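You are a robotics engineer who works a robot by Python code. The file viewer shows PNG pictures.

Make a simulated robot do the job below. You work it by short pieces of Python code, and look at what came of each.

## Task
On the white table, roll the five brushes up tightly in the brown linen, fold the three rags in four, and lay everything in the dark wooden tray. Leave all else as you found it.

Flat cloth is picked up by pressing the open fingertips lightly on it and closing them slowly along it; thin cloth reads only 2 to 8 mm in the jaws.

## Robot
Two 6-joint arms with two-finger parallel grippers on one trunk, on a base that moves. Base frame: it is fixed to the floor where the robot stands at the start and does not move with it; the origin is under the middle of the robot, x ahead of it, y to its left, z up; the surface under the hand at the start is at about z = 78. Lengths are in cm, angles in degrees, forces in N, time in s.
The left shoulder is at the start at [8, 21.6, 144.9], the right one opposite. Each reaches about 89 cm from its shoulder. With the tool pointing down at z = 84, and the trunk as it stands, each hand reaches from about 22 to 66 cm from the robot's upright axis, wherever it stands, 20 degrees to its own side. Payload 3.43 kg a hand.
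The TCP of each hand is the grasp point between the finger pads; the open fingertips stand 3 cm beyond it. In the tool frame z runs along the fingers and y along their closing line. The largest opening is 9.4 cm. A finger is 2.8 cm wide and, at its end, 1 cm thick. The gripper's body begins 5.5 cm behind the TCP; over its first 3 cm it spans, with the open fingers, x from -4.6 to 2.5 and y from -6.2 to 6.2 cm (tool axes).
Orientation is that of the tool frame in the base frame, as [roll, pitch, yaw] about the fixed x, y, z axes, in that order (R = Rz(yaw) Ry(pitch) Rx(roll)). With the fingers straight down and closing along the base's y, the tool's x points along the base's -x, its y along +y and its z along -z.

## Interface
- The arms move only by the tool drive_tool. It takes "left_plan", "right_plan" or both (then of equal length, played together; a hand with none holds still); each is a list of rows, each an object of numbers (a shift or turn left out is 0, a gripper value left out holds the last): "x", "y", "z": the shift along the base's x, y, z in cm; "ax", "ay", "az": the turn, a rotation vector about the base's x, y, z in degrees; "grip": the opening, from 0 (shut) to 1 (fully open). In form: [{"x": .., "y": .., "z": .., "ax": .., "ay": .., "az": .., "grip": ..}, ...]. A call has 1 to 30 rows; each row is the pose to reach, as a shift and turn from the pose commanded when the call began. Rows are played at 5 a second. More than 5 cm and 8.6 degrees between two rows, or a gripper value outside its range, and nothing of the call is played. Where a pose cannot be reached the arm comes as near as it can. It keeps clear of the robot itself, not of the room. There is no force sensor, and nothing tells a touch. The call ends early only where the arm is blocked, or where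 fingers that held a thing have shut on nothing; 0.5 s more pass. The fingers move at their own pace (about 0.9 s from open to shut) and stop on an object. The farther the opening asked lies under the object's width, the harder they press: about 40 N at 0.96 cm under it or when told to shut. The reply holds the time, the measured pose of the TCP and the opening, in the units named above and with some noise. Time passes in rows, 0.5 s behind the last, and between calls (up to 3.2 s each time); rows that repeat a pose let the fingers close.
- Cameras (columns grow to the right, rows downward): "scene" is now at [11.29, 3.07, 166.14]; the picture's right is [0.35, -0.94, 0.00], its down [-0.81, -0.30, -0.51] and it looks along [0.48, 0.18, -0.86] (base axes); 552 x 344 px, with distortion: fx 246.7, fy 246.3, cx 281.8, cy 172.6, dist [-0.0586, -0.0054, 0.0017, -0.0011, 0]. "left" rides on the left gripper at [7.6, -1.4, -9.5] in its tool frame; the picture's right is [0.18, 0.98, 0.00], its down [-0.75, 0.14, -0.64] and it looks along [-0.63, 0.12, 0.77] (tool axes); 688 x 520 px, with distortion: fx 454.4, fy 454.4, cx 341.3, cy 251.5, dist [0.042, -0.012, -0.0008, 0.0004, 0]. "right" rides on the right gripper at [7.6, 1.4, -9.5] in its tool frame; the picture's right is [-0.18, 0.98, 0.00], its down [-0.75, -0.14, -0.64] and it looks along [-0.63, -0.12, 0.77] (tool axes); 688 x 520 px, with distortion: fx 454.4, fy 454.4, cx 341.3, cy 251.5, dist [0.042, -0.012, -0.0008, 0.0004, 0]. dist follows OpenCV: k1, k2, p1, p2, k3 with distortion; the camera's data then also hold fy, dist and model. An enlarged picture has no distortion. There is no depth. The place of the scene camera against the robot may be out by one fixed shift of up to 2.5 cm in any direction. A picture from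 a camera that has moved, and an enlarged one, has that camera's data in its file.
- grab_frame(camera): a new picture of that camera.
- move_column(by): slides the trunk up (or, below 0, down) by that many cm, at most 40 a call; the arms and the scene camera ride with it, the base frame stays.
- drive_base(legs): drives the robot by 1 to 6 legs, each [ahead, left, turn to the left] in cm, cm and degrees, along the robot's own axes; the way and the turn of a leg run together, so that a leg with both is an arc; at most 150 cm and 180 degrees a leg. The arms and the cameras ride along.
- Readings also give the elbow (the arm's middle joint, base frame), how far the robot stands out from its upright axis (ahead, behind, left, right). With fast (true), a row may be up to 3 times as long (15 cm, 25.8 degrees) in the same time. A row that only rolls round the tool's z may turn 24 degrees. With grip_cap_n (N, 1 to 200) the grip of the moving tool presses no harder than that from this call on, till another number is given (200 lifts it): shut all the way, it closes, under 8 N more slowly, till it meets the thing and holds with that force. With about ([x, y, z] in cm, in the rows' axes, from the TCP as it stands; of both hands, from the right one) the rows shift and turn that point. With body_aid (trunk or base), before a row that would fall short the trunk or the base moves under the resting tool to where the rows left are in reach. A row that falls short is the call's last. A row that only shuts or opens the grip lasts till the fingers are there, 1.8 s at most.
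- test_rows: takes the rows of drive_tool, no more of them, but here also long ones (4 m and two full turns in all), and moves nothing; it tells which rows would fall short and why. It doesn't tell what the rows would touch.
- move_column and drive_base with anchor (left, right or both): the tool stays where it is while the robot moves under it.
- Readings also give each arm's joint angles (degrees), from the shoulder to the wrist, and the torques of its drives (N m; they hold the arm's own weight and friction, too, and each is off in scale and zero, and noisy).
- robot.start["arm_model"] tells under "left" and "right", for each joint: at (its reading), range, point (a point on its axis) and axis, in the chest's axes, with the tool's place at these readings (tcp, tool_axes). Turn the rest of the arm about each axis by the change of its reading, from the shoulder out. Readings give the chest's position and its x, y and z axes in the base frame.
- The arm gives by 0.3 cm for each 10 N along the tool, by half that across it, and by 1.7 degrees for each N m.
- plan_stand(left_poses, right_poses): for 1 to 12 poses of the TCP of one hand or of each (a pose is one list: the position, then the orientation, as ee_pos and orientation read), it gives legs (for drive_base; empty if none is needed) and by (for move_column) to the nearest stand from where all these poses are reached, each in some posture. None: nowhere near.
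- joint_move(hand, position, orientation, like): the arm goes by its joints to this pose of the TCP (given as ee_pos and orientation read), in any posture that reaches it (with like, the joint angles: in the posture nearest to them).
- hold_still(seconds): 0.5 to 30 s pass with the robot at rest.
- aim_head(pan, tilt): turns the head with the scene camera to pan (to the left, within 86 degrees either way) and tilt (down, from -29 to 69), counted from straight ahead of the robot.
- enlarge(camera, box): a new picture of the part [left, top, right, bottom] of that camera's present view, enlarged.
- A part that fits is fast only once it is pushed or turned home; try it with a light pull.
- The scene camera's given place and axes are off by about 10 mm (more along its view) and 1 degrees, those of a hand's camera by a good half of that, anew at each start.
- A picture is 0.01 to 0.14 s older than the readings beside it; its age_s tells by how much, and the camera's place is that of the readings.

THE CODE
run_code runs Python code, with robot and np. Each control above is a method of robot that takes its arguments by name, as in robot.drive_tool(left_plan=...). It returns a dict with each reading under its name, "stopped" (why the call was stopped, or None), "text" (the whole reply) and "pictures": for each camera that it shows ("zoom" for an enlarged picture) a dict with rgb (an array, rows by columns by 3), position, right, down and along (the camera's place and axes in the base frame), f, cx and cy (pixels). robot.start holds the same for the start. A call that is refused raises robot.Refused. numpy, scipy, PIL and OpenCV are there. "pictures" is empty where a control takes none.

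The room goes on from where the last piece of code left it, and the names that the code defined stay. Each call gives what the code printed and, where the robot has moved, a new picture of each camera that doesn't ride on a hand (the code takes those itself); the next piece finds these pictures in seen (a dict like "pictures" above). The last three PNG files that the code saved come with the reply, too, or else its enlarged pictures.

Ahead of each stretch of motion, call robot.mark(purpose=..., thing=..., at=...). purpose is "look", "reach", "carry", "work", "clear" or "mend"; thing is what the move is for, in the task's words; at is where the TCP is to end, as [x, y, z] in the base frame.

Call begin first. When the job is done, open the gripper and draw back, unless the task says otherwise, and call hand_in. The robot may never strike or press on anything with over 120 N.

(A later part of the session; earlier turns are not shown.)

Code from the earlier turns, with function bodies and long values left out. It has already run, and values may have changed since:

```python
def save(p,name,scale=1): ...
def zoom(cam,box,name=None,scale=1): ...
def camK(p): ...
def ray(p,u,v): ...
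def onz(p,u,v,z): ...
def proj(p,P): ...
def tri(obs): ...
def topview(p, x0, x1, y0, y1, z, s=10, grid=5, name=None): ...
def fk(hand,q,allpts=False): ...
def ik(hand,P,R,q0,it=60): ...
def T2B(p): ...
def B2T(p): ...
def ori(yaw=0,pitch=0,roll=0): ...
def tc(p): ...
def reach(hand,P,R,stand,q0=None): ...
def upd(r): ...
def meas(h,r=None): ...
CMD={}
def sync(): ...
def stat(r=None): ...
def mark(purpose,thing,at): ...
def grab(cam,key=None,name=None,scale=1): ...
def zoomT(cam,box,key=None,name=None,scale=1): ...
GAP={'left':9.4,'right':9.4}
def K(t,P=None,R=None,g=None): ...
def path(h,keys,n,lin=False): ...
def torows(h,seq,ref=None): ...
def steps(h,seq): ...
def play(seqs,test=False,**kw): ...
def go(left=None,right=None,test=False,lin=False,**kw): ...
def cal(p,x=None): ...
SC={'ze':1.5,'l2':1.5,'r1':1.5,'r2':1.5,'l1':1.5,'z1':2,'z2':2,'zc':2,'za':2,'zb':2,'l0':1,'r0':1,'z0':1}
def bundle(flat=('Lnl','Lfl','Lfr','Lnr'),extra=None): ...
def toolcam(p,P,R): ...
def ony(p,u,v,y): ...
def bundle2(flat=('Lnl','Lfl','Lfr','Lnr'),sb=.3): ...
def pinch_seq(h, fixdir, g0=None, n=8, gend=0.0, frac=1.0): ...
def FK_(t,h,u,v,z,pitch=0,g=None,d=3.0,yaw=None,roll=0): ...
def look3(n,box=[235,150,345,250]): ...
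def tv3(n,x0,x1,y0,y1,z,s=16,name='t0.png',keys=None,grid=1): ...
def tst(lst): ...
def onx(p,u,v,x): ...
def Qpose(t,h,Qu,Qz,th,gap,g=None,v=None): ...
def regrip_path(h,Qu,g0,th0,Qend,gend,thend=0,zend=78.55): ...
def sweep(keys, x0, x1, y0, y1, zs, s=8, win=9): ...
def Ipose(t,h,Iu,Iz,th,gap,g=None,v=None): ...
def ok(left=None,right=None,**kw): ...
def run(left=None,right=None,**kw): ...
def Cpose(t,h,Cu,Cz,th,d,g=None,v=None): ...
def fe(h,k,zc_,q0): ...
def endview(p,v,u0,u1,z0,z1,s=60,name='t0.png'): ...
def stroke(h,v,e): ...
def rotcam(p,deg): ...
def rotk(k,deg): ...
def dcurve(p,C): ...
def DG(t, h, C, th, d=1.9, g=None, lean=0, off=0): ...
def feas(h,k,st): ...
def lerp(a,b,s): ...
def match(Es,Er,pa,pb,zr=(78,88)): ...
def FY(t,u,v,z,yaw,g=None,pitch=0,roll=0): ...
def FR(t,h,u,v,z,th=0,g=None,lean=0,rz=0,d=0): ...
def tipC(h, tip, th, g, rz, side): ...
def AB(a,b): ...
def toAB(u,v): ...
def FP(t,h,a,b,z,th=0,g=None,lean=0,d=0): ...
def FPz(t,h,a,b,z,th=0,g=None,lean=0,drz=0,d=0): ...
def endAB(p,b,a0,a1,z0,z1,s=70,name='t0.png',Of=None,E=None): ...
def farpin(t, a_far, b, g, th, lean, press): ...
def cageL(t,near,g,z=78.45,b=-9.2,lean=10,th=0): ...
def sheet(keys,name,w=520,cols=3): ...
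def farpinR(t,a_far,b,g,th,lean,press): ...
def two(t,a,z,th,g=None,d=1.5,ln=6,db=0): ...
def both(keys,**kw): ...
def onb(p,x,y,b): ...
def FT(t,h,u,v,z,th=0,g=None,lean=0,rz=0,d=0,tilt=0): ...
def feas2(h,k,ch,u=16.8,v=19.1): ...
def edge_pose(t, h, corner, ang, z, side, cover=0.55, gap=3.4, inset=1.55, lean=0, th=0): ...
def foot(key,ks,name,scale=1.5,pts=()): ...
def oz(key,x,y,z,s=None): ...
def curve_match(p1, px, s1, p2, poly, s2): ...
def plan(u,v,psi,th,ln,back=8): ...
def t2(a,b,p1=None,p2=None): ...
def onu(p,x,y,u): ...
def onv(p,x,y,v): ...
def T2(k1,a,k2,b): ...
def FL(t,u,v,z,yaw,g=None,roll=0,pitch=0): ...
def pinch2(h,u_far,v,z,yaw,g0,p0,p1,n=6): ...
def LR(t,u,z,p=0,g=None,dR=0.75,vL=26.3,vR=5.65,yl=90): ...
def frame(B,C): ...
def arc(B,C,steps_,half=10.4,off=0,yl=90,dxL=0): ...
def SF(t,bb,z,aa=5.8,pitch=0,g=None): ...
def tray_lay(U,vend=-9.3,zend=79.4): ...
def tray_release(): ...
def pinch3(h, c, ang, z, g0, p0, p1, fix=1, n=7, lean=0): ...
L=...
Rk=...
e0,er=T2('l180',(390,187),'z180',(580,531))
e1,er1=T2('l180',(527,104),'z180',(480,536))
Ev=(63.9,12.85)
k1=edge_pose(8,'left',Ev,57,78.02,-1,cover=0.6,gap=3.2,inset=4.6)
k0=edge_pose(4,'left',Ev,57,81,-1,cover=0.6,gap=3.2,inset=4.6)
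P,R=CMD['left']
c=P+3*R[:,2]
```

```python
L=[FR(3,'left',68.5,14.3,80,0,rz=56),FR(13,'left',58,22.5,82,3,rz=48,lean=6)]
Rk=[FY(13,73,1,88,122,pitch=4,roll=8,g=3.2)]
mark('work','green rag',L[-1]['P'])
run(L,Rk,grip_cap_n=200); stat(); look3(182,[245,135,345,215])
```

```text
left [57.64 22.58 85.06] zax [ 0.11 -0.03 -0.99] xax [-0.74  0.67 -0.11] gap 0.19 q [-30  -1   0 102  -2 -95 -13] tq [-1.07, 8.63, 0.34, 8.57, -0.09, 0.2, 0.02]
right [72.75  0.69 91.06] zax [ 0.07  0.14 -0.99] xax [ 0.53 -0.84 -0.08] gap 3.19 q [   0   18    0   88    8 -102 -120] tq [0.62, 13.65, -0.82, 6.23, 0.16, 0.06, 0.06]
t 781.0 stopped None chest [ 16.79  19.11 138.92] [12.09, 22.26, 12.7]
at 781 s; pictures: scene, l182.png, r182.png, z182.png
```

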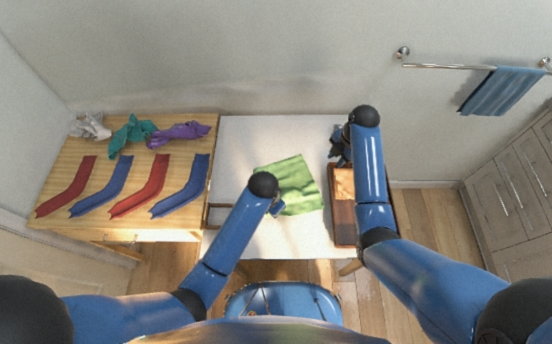

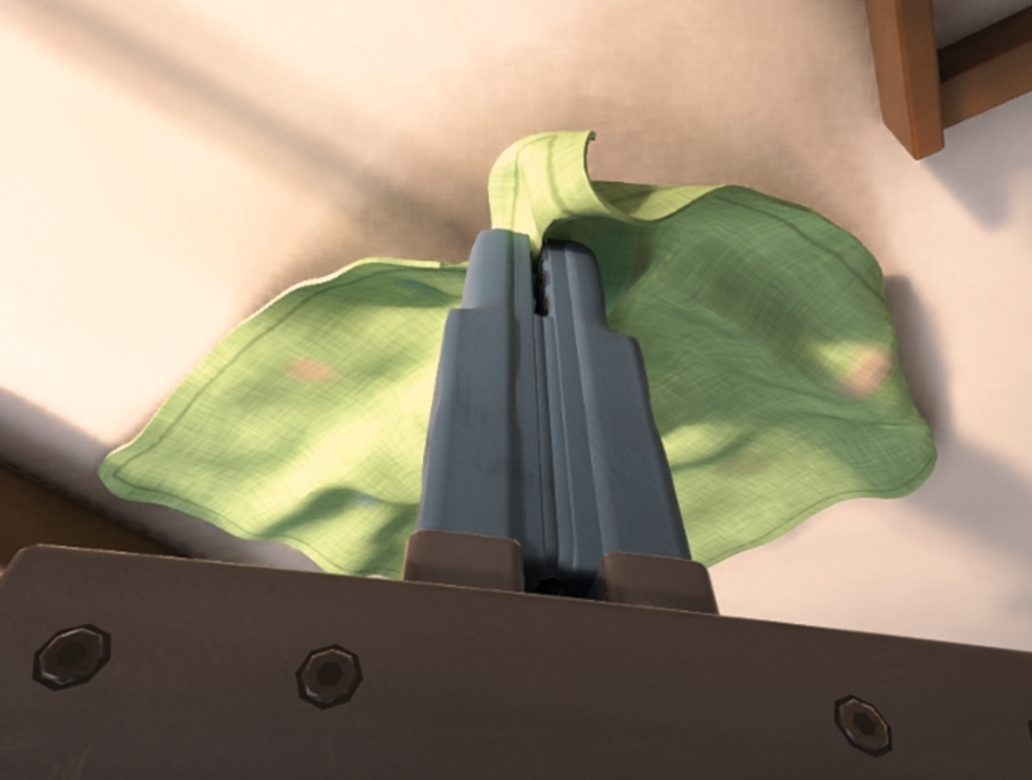

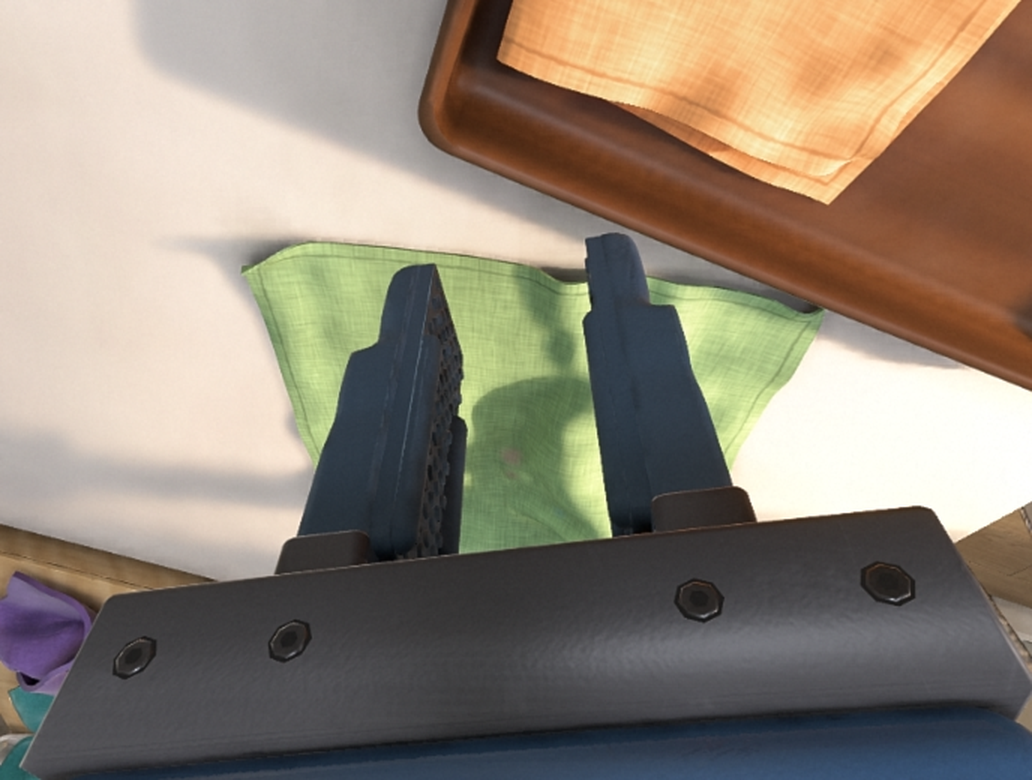

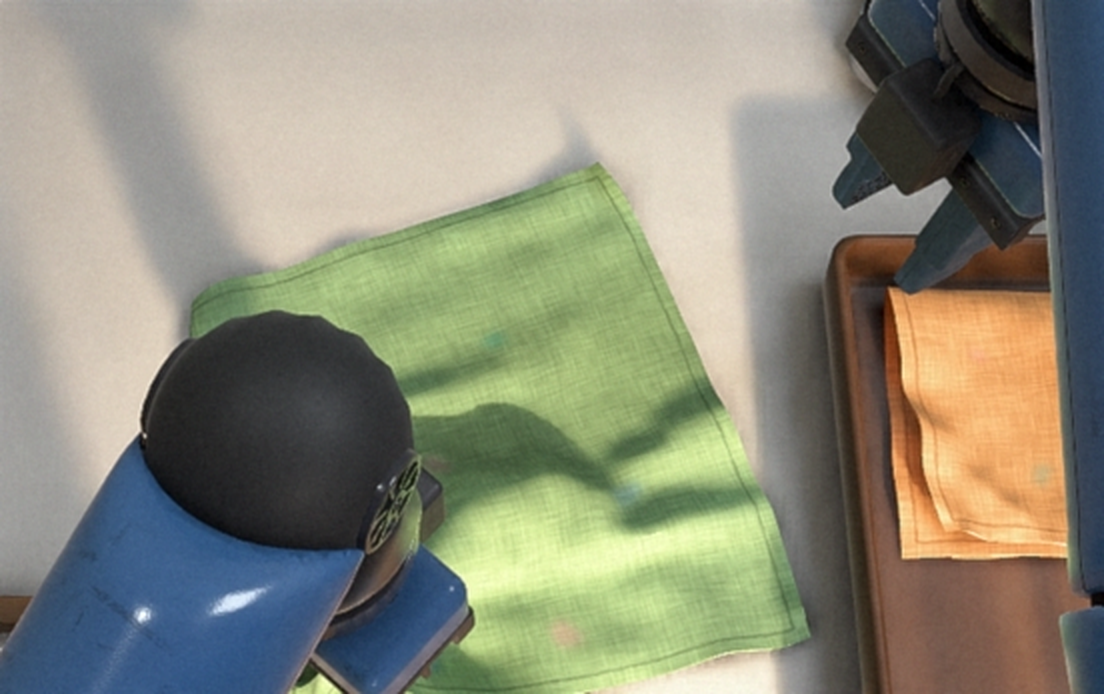

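```python
Ag,_=T2('z182',(598,163),'r182',(243,268)); Cg,e=T2('z182',(809,638),'r182',(824,309)); print('A',Ag,'C',Cg,e,T2('z182',(809,638),'l182',(99,470)))
print('B',T2('z182',(191,300),'l182',(925,488)),oz('z182',191,300,78.6),oz('l182',930,480,78.6))
print('far edge',oz('z182',300,268,78.4),oz('z182',400,230,78.4),oz('z182',500,196,78.4))
print('right edge',oz('z182',650,250,78.4),oz('z182',700,365,78.4),oz('z182',770,510,78.4))
print('near edge',oz('z182',740,655,78.4),oz('z182',660,678,78.4),oz('l182',180,385,78.4),oz('l182',250,315,78.4))
zoomT('scene',[245,140,345,235],'y182','y182.png',2); SC['y182']=2
zoomT('left',[500,150,688,400],'lz182','lz182.png',1.3); SC['lz182']=1.3
```

```text
A [81.86 11.96 79.14] C [59.79  4.2  77.98] [0.03, 0.03] (array([59.74,  4.22, 78.17]), [0.04, 0.04])
B (array([74.36, 29.29, 80.04]), [0.47, 0.47]) [75.2  29.97 78.6 ] [76.51 29.29 78.6 ]
far edge [76.93 25.27 78.4 ] [78.88 20.87 78.4 ] [80.66 16.38 78.4 ]
right edge [77.81  9.77 78.4 ] [72.03  7.9  78.4 ] [65.22  5.4  78.4 ]
near edge [58.9   7.07 78.4 ] [57.94 10.31 78.4 ] [58.18 10.35 78.4 ] [57.27 14.23 78.4 ]
at 781 s; pictures: y182.png, lz182.png
```

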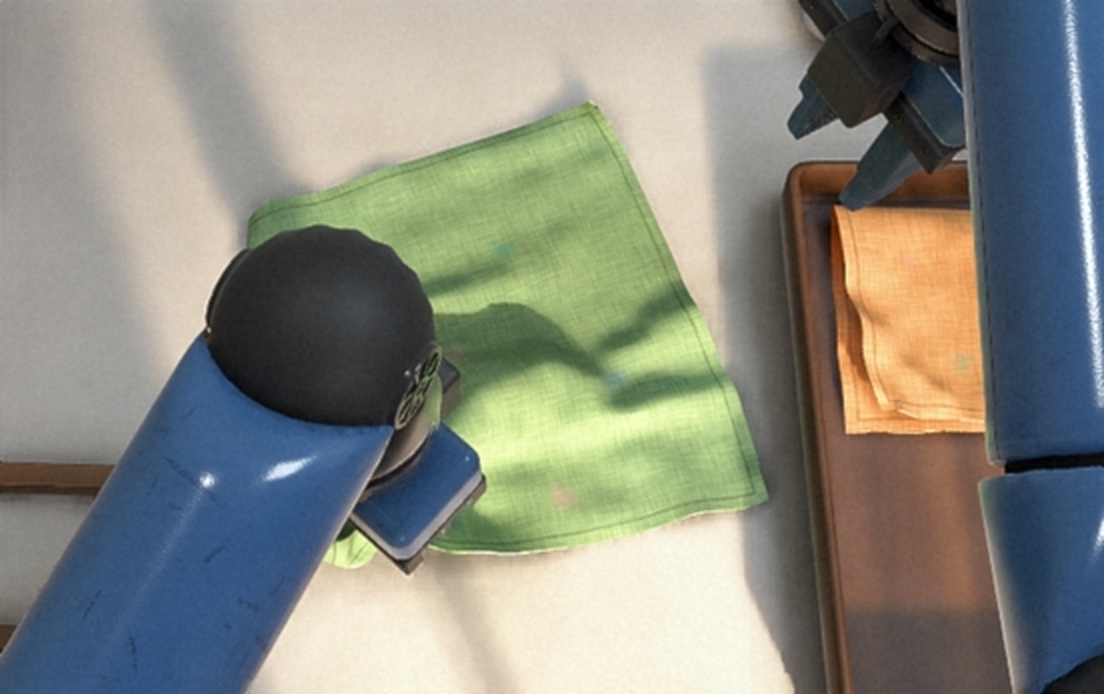

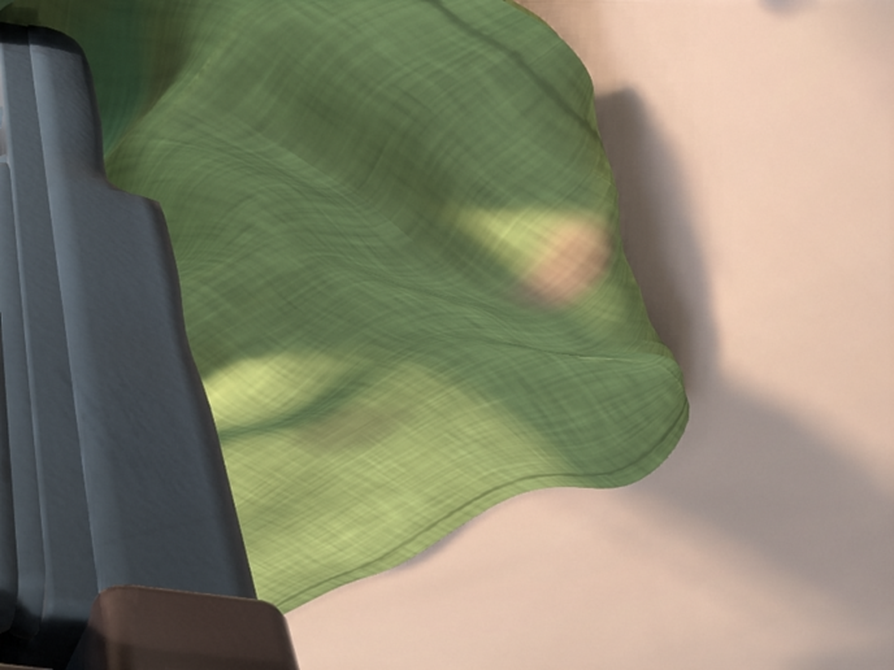

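```python
look3(183,[240,130,345,215])
print(stat())
```

```text
left [57.64 22.58 85.06] zax [ 0.11 -0.03 -0.99] xax [-0.74  0.67 -0.11] gap 0.19 q [-30  -1   0 102  -2 -95 -13] tq [-1.07, 8.63, 0.34, 8.57, -0.09, 0.2, 0.02]
right [72.75  0.69 91.06] zax [ 0.07  0.14 -0.99] xax [ 0.53 -0.84 -0.08] gap 3.19 q [   0   18    0   88    8 -102 -120] tq [0.62, 13.65, -0.82, 6.23, 0.16, 0.06, 0.06]
t 781.0 stopped None chest [ 16.79  19.11 138.92] [12.09, 22.26, 12.7]
None
at 781 s; pictures: l183.png, r183.png, z183.png
```

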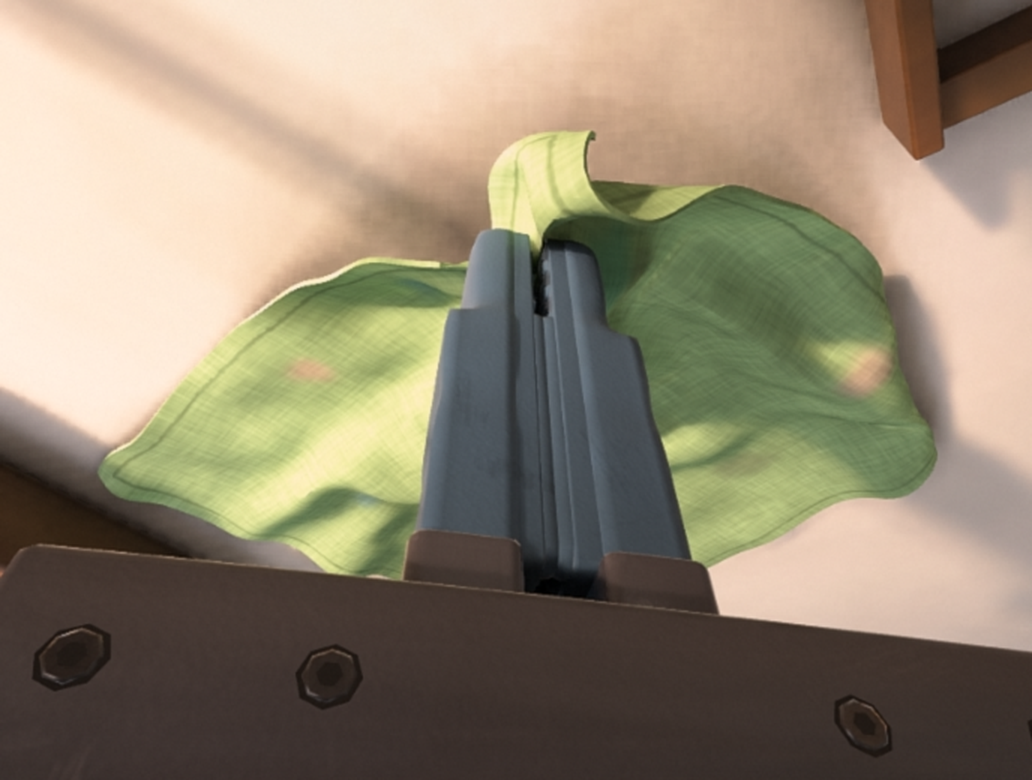

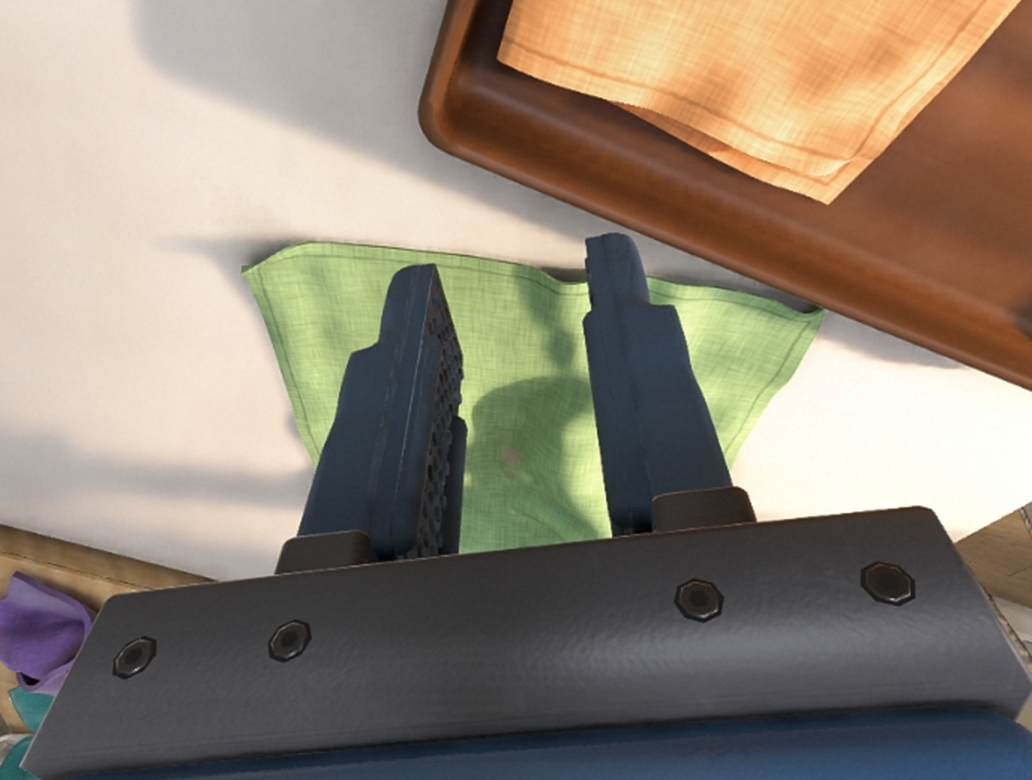

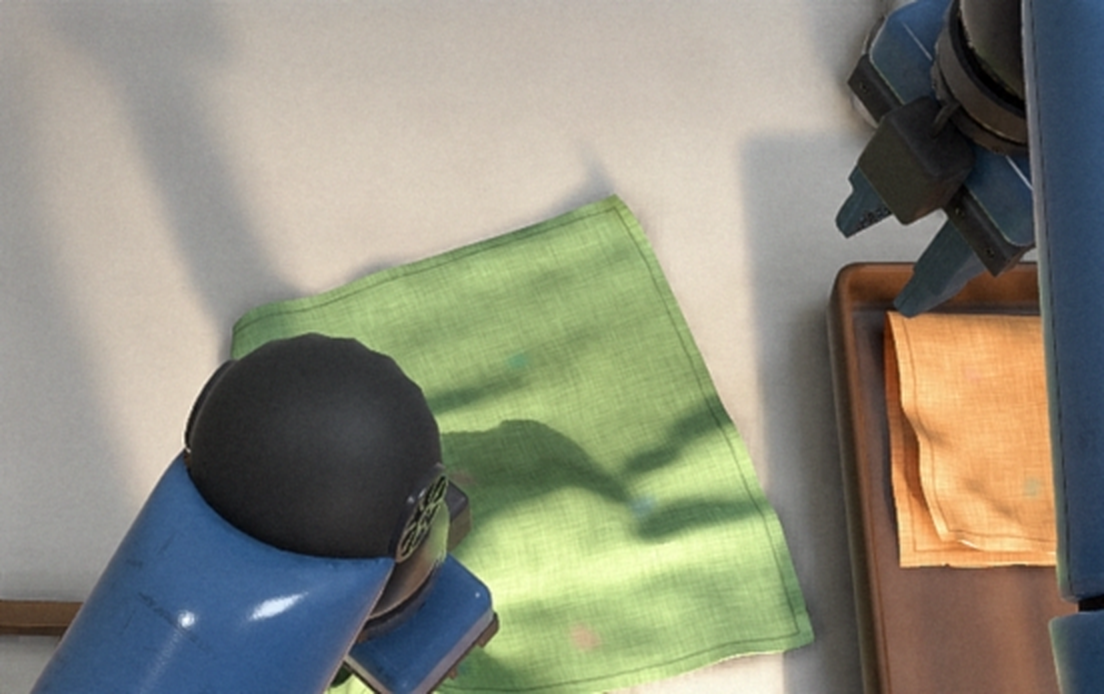

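```python
zoomT('left',[330,80,660,360],'lz183','lz183.png',1.5); SC['lz183']=1.5
zoomT('scene',[245,150,290,200],'y183','y183.png',2); SC['y183']=2
```

```text
at 781 s; pictures: lz183.png, y183.png
```

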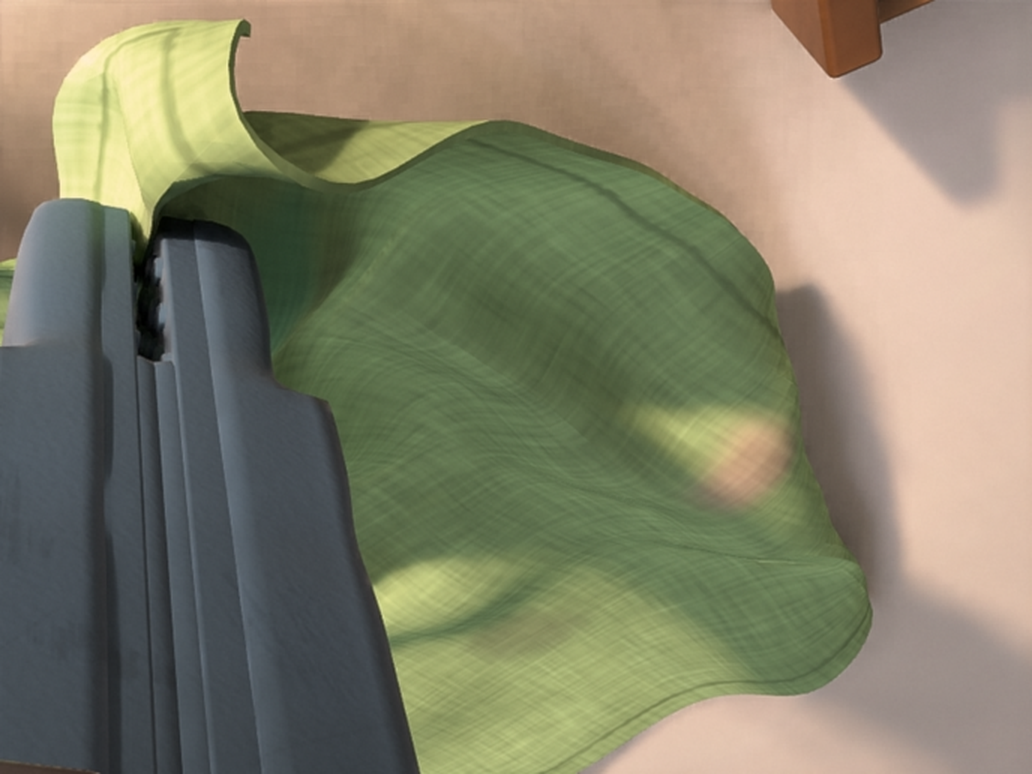

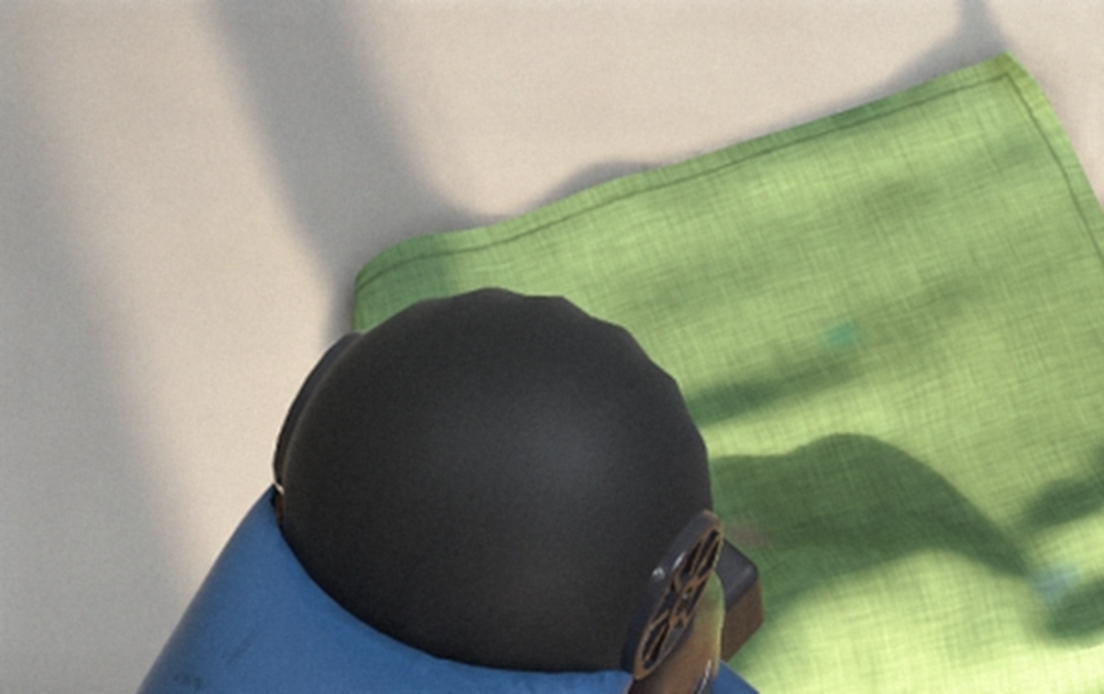

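```python
print(T2('r183',(825,310),'z183',(813,645)))
for px in [(813,645),(760,653),(700,668),(650,688)]: print('z',px,oz('z183',*px,78.2))
for px in [(825,310),(810,350),(780,400),(740,455),(760,303),(700,285)]: print('r',px,oz('r183',*px,78.2))
for px in [(98,470),(135,437),(180,380),(230,330),(290,285),(130,500),(250,540)]: print('l',px,oz('l183',*px,78.2))
for px in [(880,265),(900,380),(935,450),(900,497)]: print('lB',px,oz('l183',*px,79.0))
k=edge_pose(10,'right',(59.75,4.2),17,78.02,+1,cover=0.6,gap=3.2)
foot('r183',[k],'f1.png'); foot('z183',[k],'f2.png',scale=2)
ku=edge_pose(9,'right',(59.75,4.2),17,82.5,+1,cover=0.6,gap=3.2)
print(ok(None,[ku]), ok(None,[dict(ku),dict(k,t=14)]))
```

```text
(array([59.66,  4.24, 77.91]), [0.05, 0.05])
z (813, 645) [59.52  4.25 78.2 ]
z (760, 653) [59.16  6.54 78.2 ]
z (700, 668) [58.49  9.14 78.2 ]
z (650, 688) [57.61 11.3  78.2 ]
r (825, 310) [59.9   4.12 78.2 ]
r (810, 350) [59.02  6.1  78.2 ]
r (780, 400) [58.18  9.16 78.2 ]
r (740, 455) [57.38 13.32 78.2 ]
r (760, 303) [62.28  4.91 78.2 ]
r (700, 285) [64.82  5.17 78.2 ]
l (98, 470) [59.75  4.23 78.2 ]
l (135, 437) [59.23  6.84 78.2 ]
l (180, 380) [58.14 10.31 78.2 ]
l (230, 330) [57.48 13.16 78.2 ]
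l (290, 285) [57.18 15.77 78.2 ]
l (130, 500) [61.57  3.51 78.2 ]
l (250, 540) [66.11  4.87 78.2 ]
lB (880, 265) [64.37 29.42 79.  ]
lB (900, 380) [69.38 29.16 79.  ]
lB (935, 450) [73.87 29.6  79.  ]
lB (900, 497) [76.37 28.12 79.  ]
True True
at 781 s; pictures: scene, f1.png, f2.png
```

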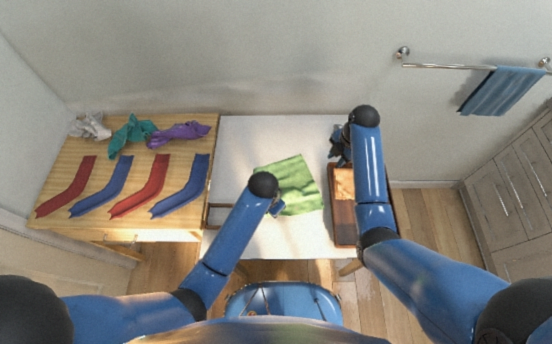

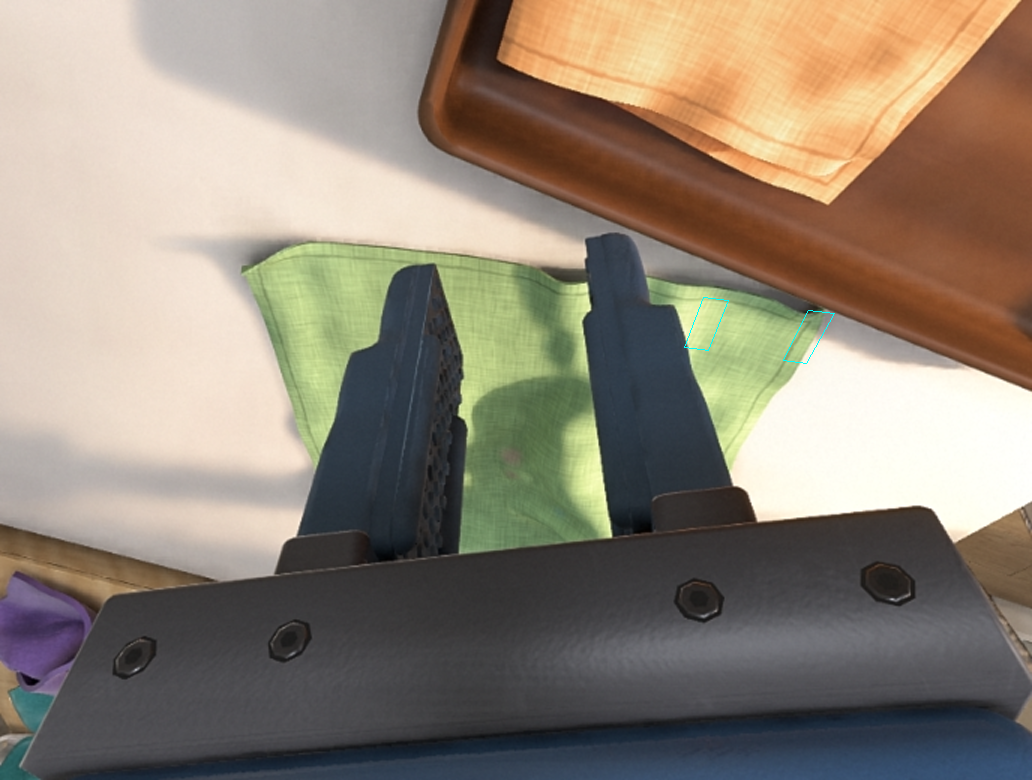

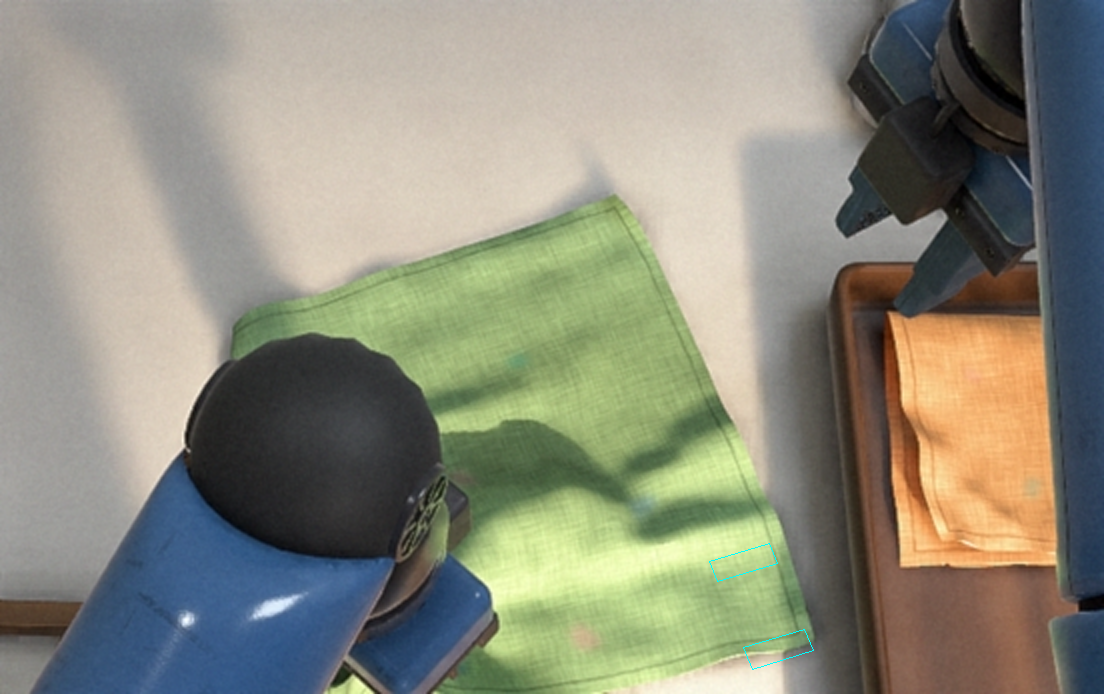

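```python
Cc=(59.65,4.2); ang=17
k=edge_pose(14,'right',Cc,ang,78.02,+1,cover=0.6,gap=3.2)
ku=edge_pose(8,'right',Cc,ang,83.0,+1,cover=0.6,gap=3.2)
km=edge_pose(11,'right',Cc,ang,79.3,+1,cover=0.6,gap=3.2)
mark('reach','green rag',k['P'])
if run(None,[ku,km,k],grip_cap_n=200):
    c=(k['P']+3*k['R'][:,2])[:2]
    play({'right':pinch3('right',c,ang,78.02,3.2,0,0)})
stat()
look3(184,[240,130,345,215])
```

```text
left [57.66 22.56 85.07] zax [ 0.11 -0.03 -0.99] xax [-0.74  0.67 -0.11] gap 0.19 q [-30   0   0 102  -2 -95 -13] tq [-0.3, 8.21, 0.28, 8.75, 0.0, 0.13, -0.02]
right [62.69  6.78 81.19] zax [-0. -0. -1.] xax [ 0.29 -0.96  0.  ] gap 0.19 q [-14   6   0  88   0 -94 -93] tq [0.75, 9.1, -0.85, 5.8, -0.01, 0.07, 0.01]
t 790.7 stopped None chest [ 16.79  19.11 138.92] [12.09, 22.26, 12.7]
at 791 s; pictures: scene, l184.png, r184.png, z184.png
```

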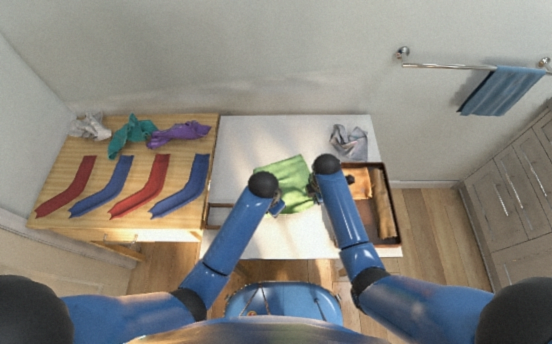

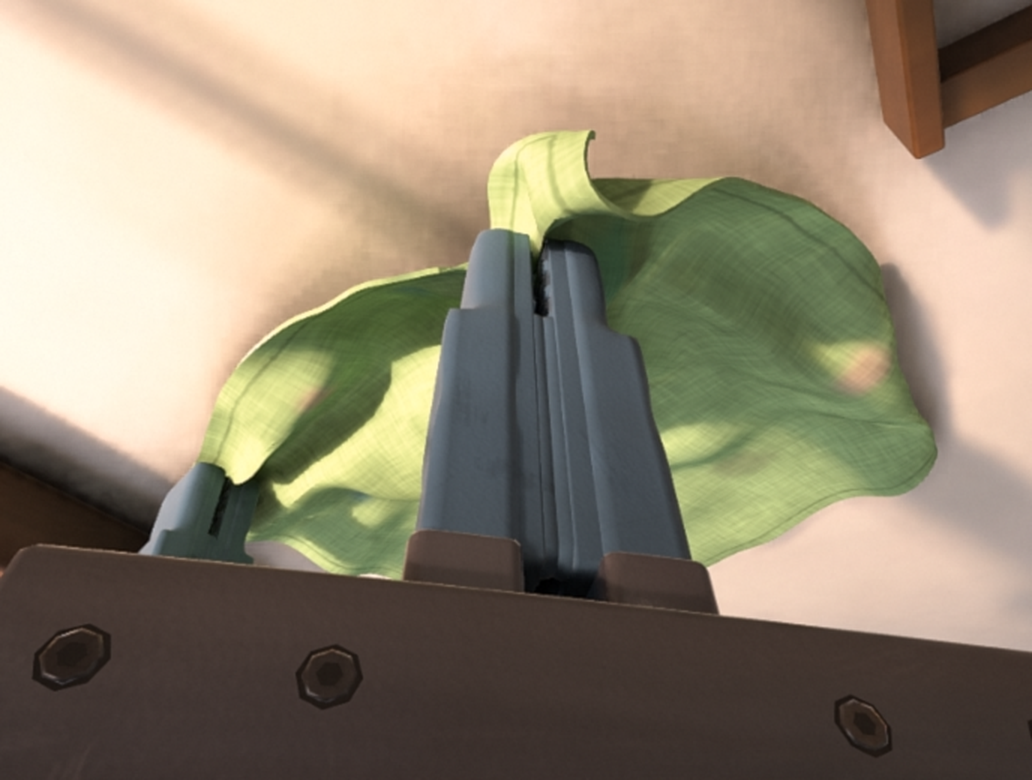

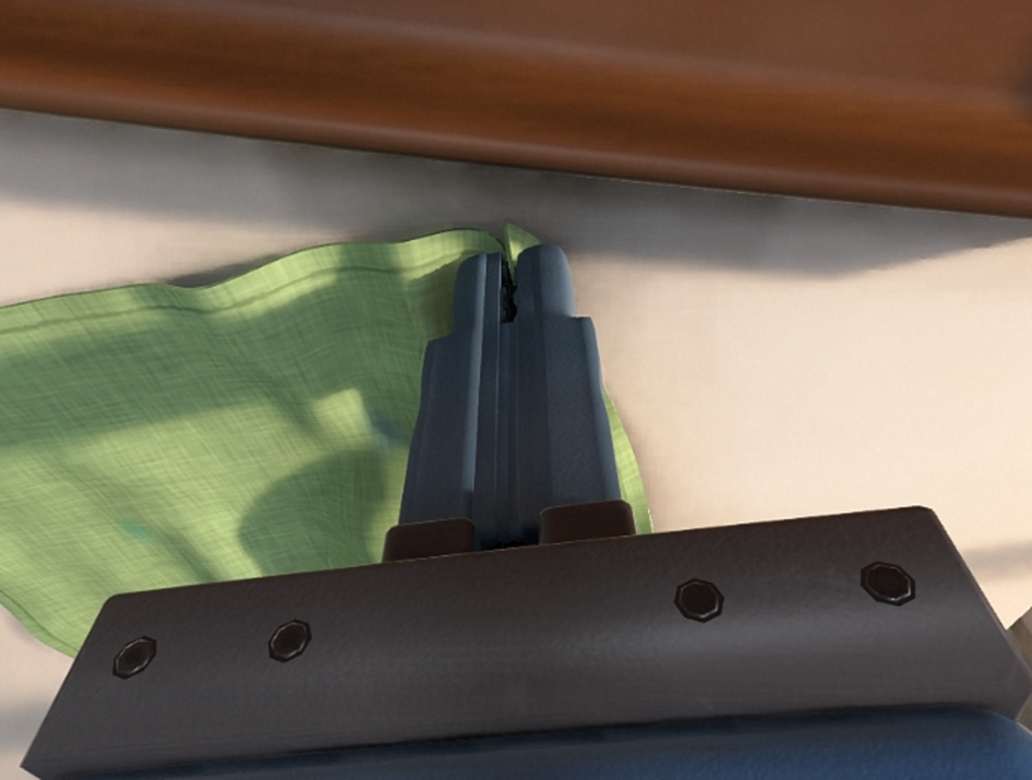

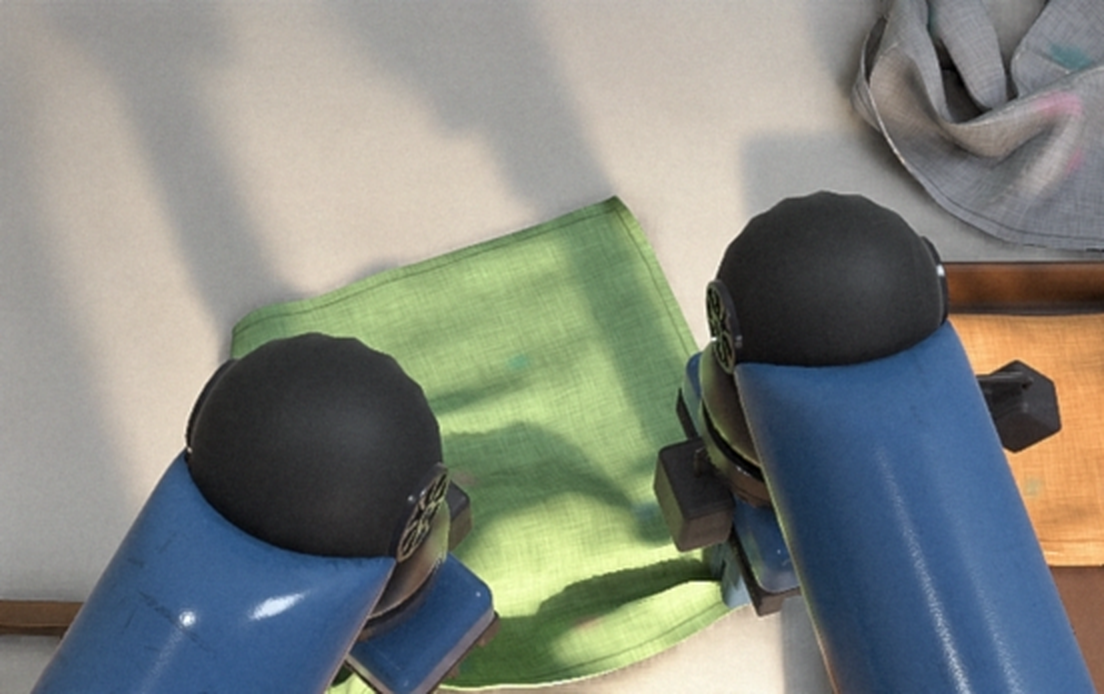

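```python
L=[FY(5,60,23,87,-58,pitch=6),FY(10,64,23.3,92.5,-76,pitch=15),FY(15,68,23,96.5,-90,pitch=25)]
Rr=[FY(5,62.5,6.5,85,102,pitch=5),FY(10,64.5,6.3,92.2,95,pitch=15),FY(15,68,6,96.5,90,pitch=25)]
mark('work','green rag',Rr[-1]['P'])
run(L,Rr); stat()
look3(185,[240,130,345,215])
```

```text
left [66.75 22.98 99.29] zax [ 0.43 -0.   -0.9 ] xax [-0.  1. -0.] gap 0.19 q [ -28    8    0  115  -12 -100  -66] tq [-0.33, 10.12, 0.36, 8.54, -0.2, 0.71, 0.01]
right [66.72  6.07 99.32] zax [ 0.42  0.   -0.91] xax [ 0. -1. -0.] gap 0.19 q [ -14    4    0  121   -6 -100  -78] tq [0.76, 8.61, -0.87, 6.16, -0.14, 0.49, 0.01]
t 794.1 stopped None chest [ 16.78  19.1  138.92] [12.09, 22.26, 12.7]
at 794 s; pictures: scene, l185.png, r185.png, z185.png
```

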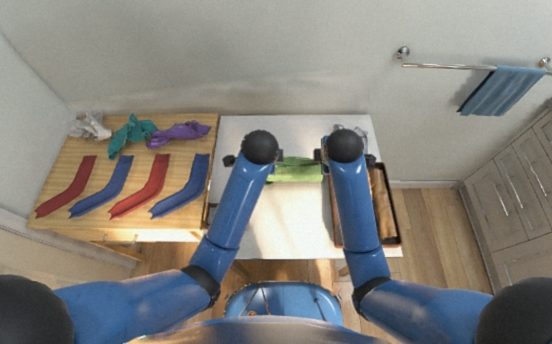

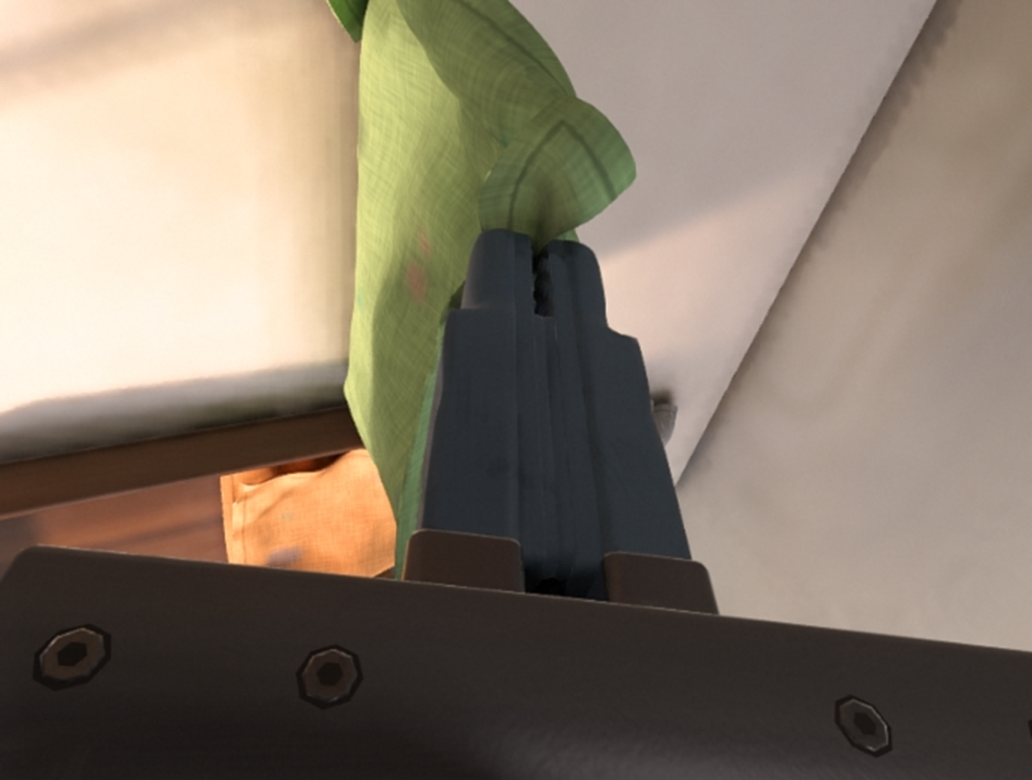

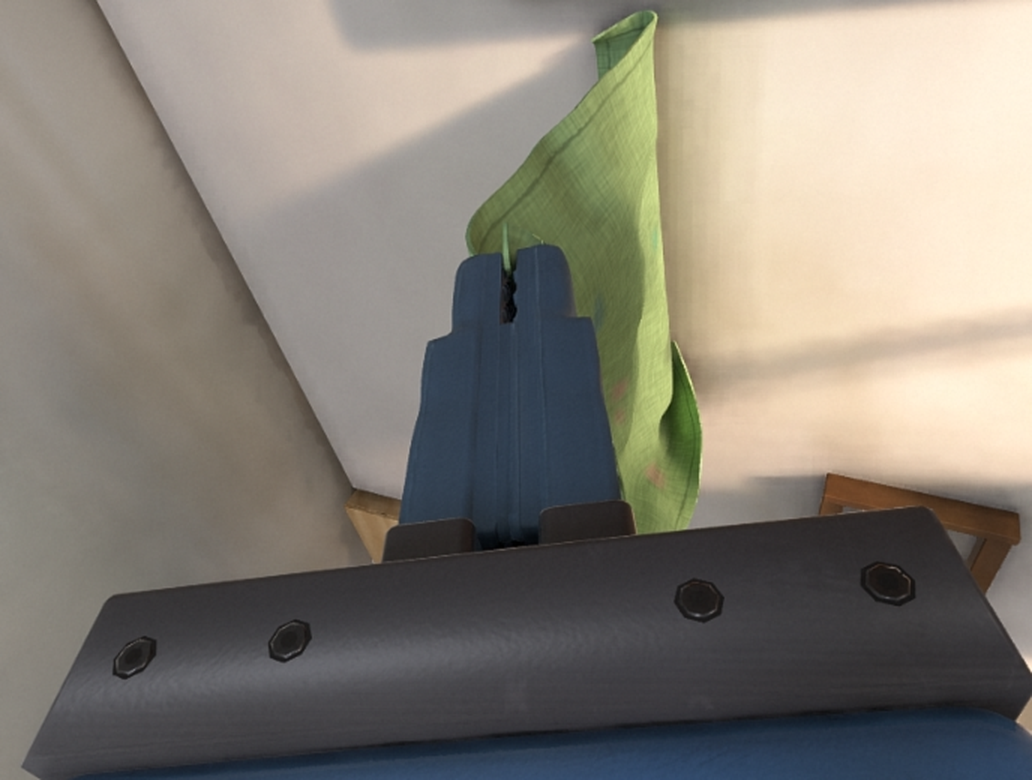

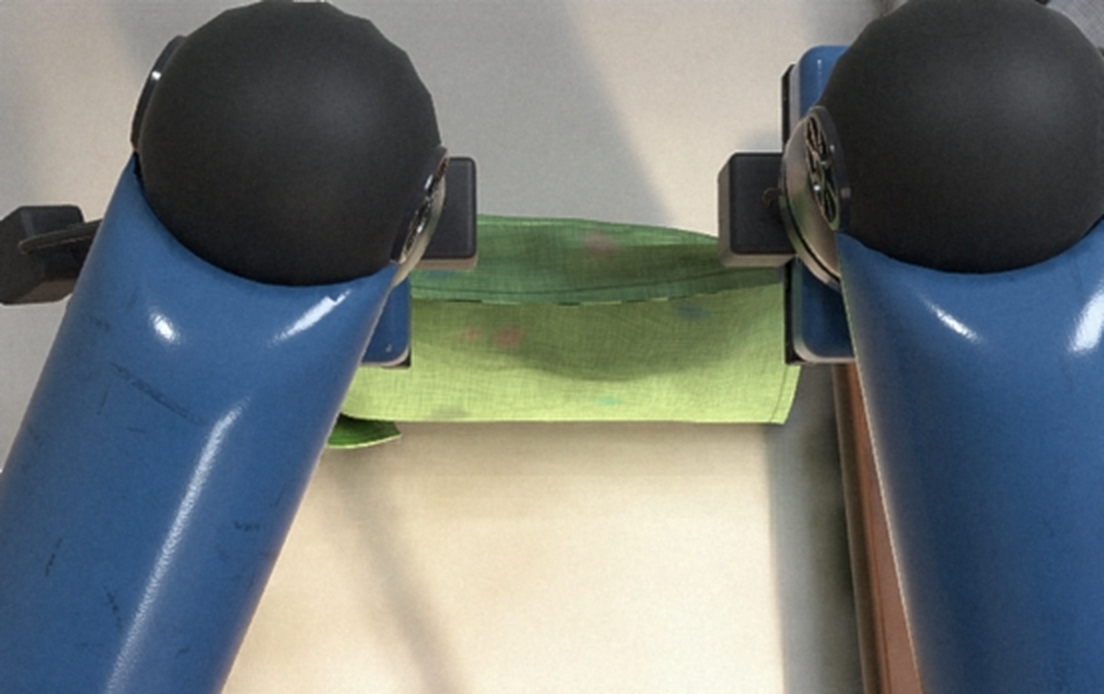

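```python
zoomT('scene',[262,158,300,188],'y185','y185.png',2); SC['y185']=2
zoomT('right',[380,190,520,370],'rz185','rz185.png',1.5); SC['rz185']=1.5
zoomT('left',[190,0,440,190],'lz185','lz185.png',1.5); SC['lz185']=1.5
print(oz('z185',400,436,78.3),oz('z185',345,418,78.3),oz('z185',783,423,78.6),oz('z185',330,448,78.5))
print(T2('z185',(400,436),'r185',(672,342)), oz('r185',672,342,78.3), oz('r185',595,38,78.2))
```

```text
[69.49 22.08 78.3 ] [70.41 24.59 78.3 ] [69.95  4.79 78.6 ] [68.79 25.21 78.5 ]
(array([69.83, 22.12, 77.8 ]), [0.09, 0.09]) [69.77 21.76 78.3 ] [72.67  5.79 78.2 ]
at 794 s; pictures: y185.png, rz185.png, lz185.png
```

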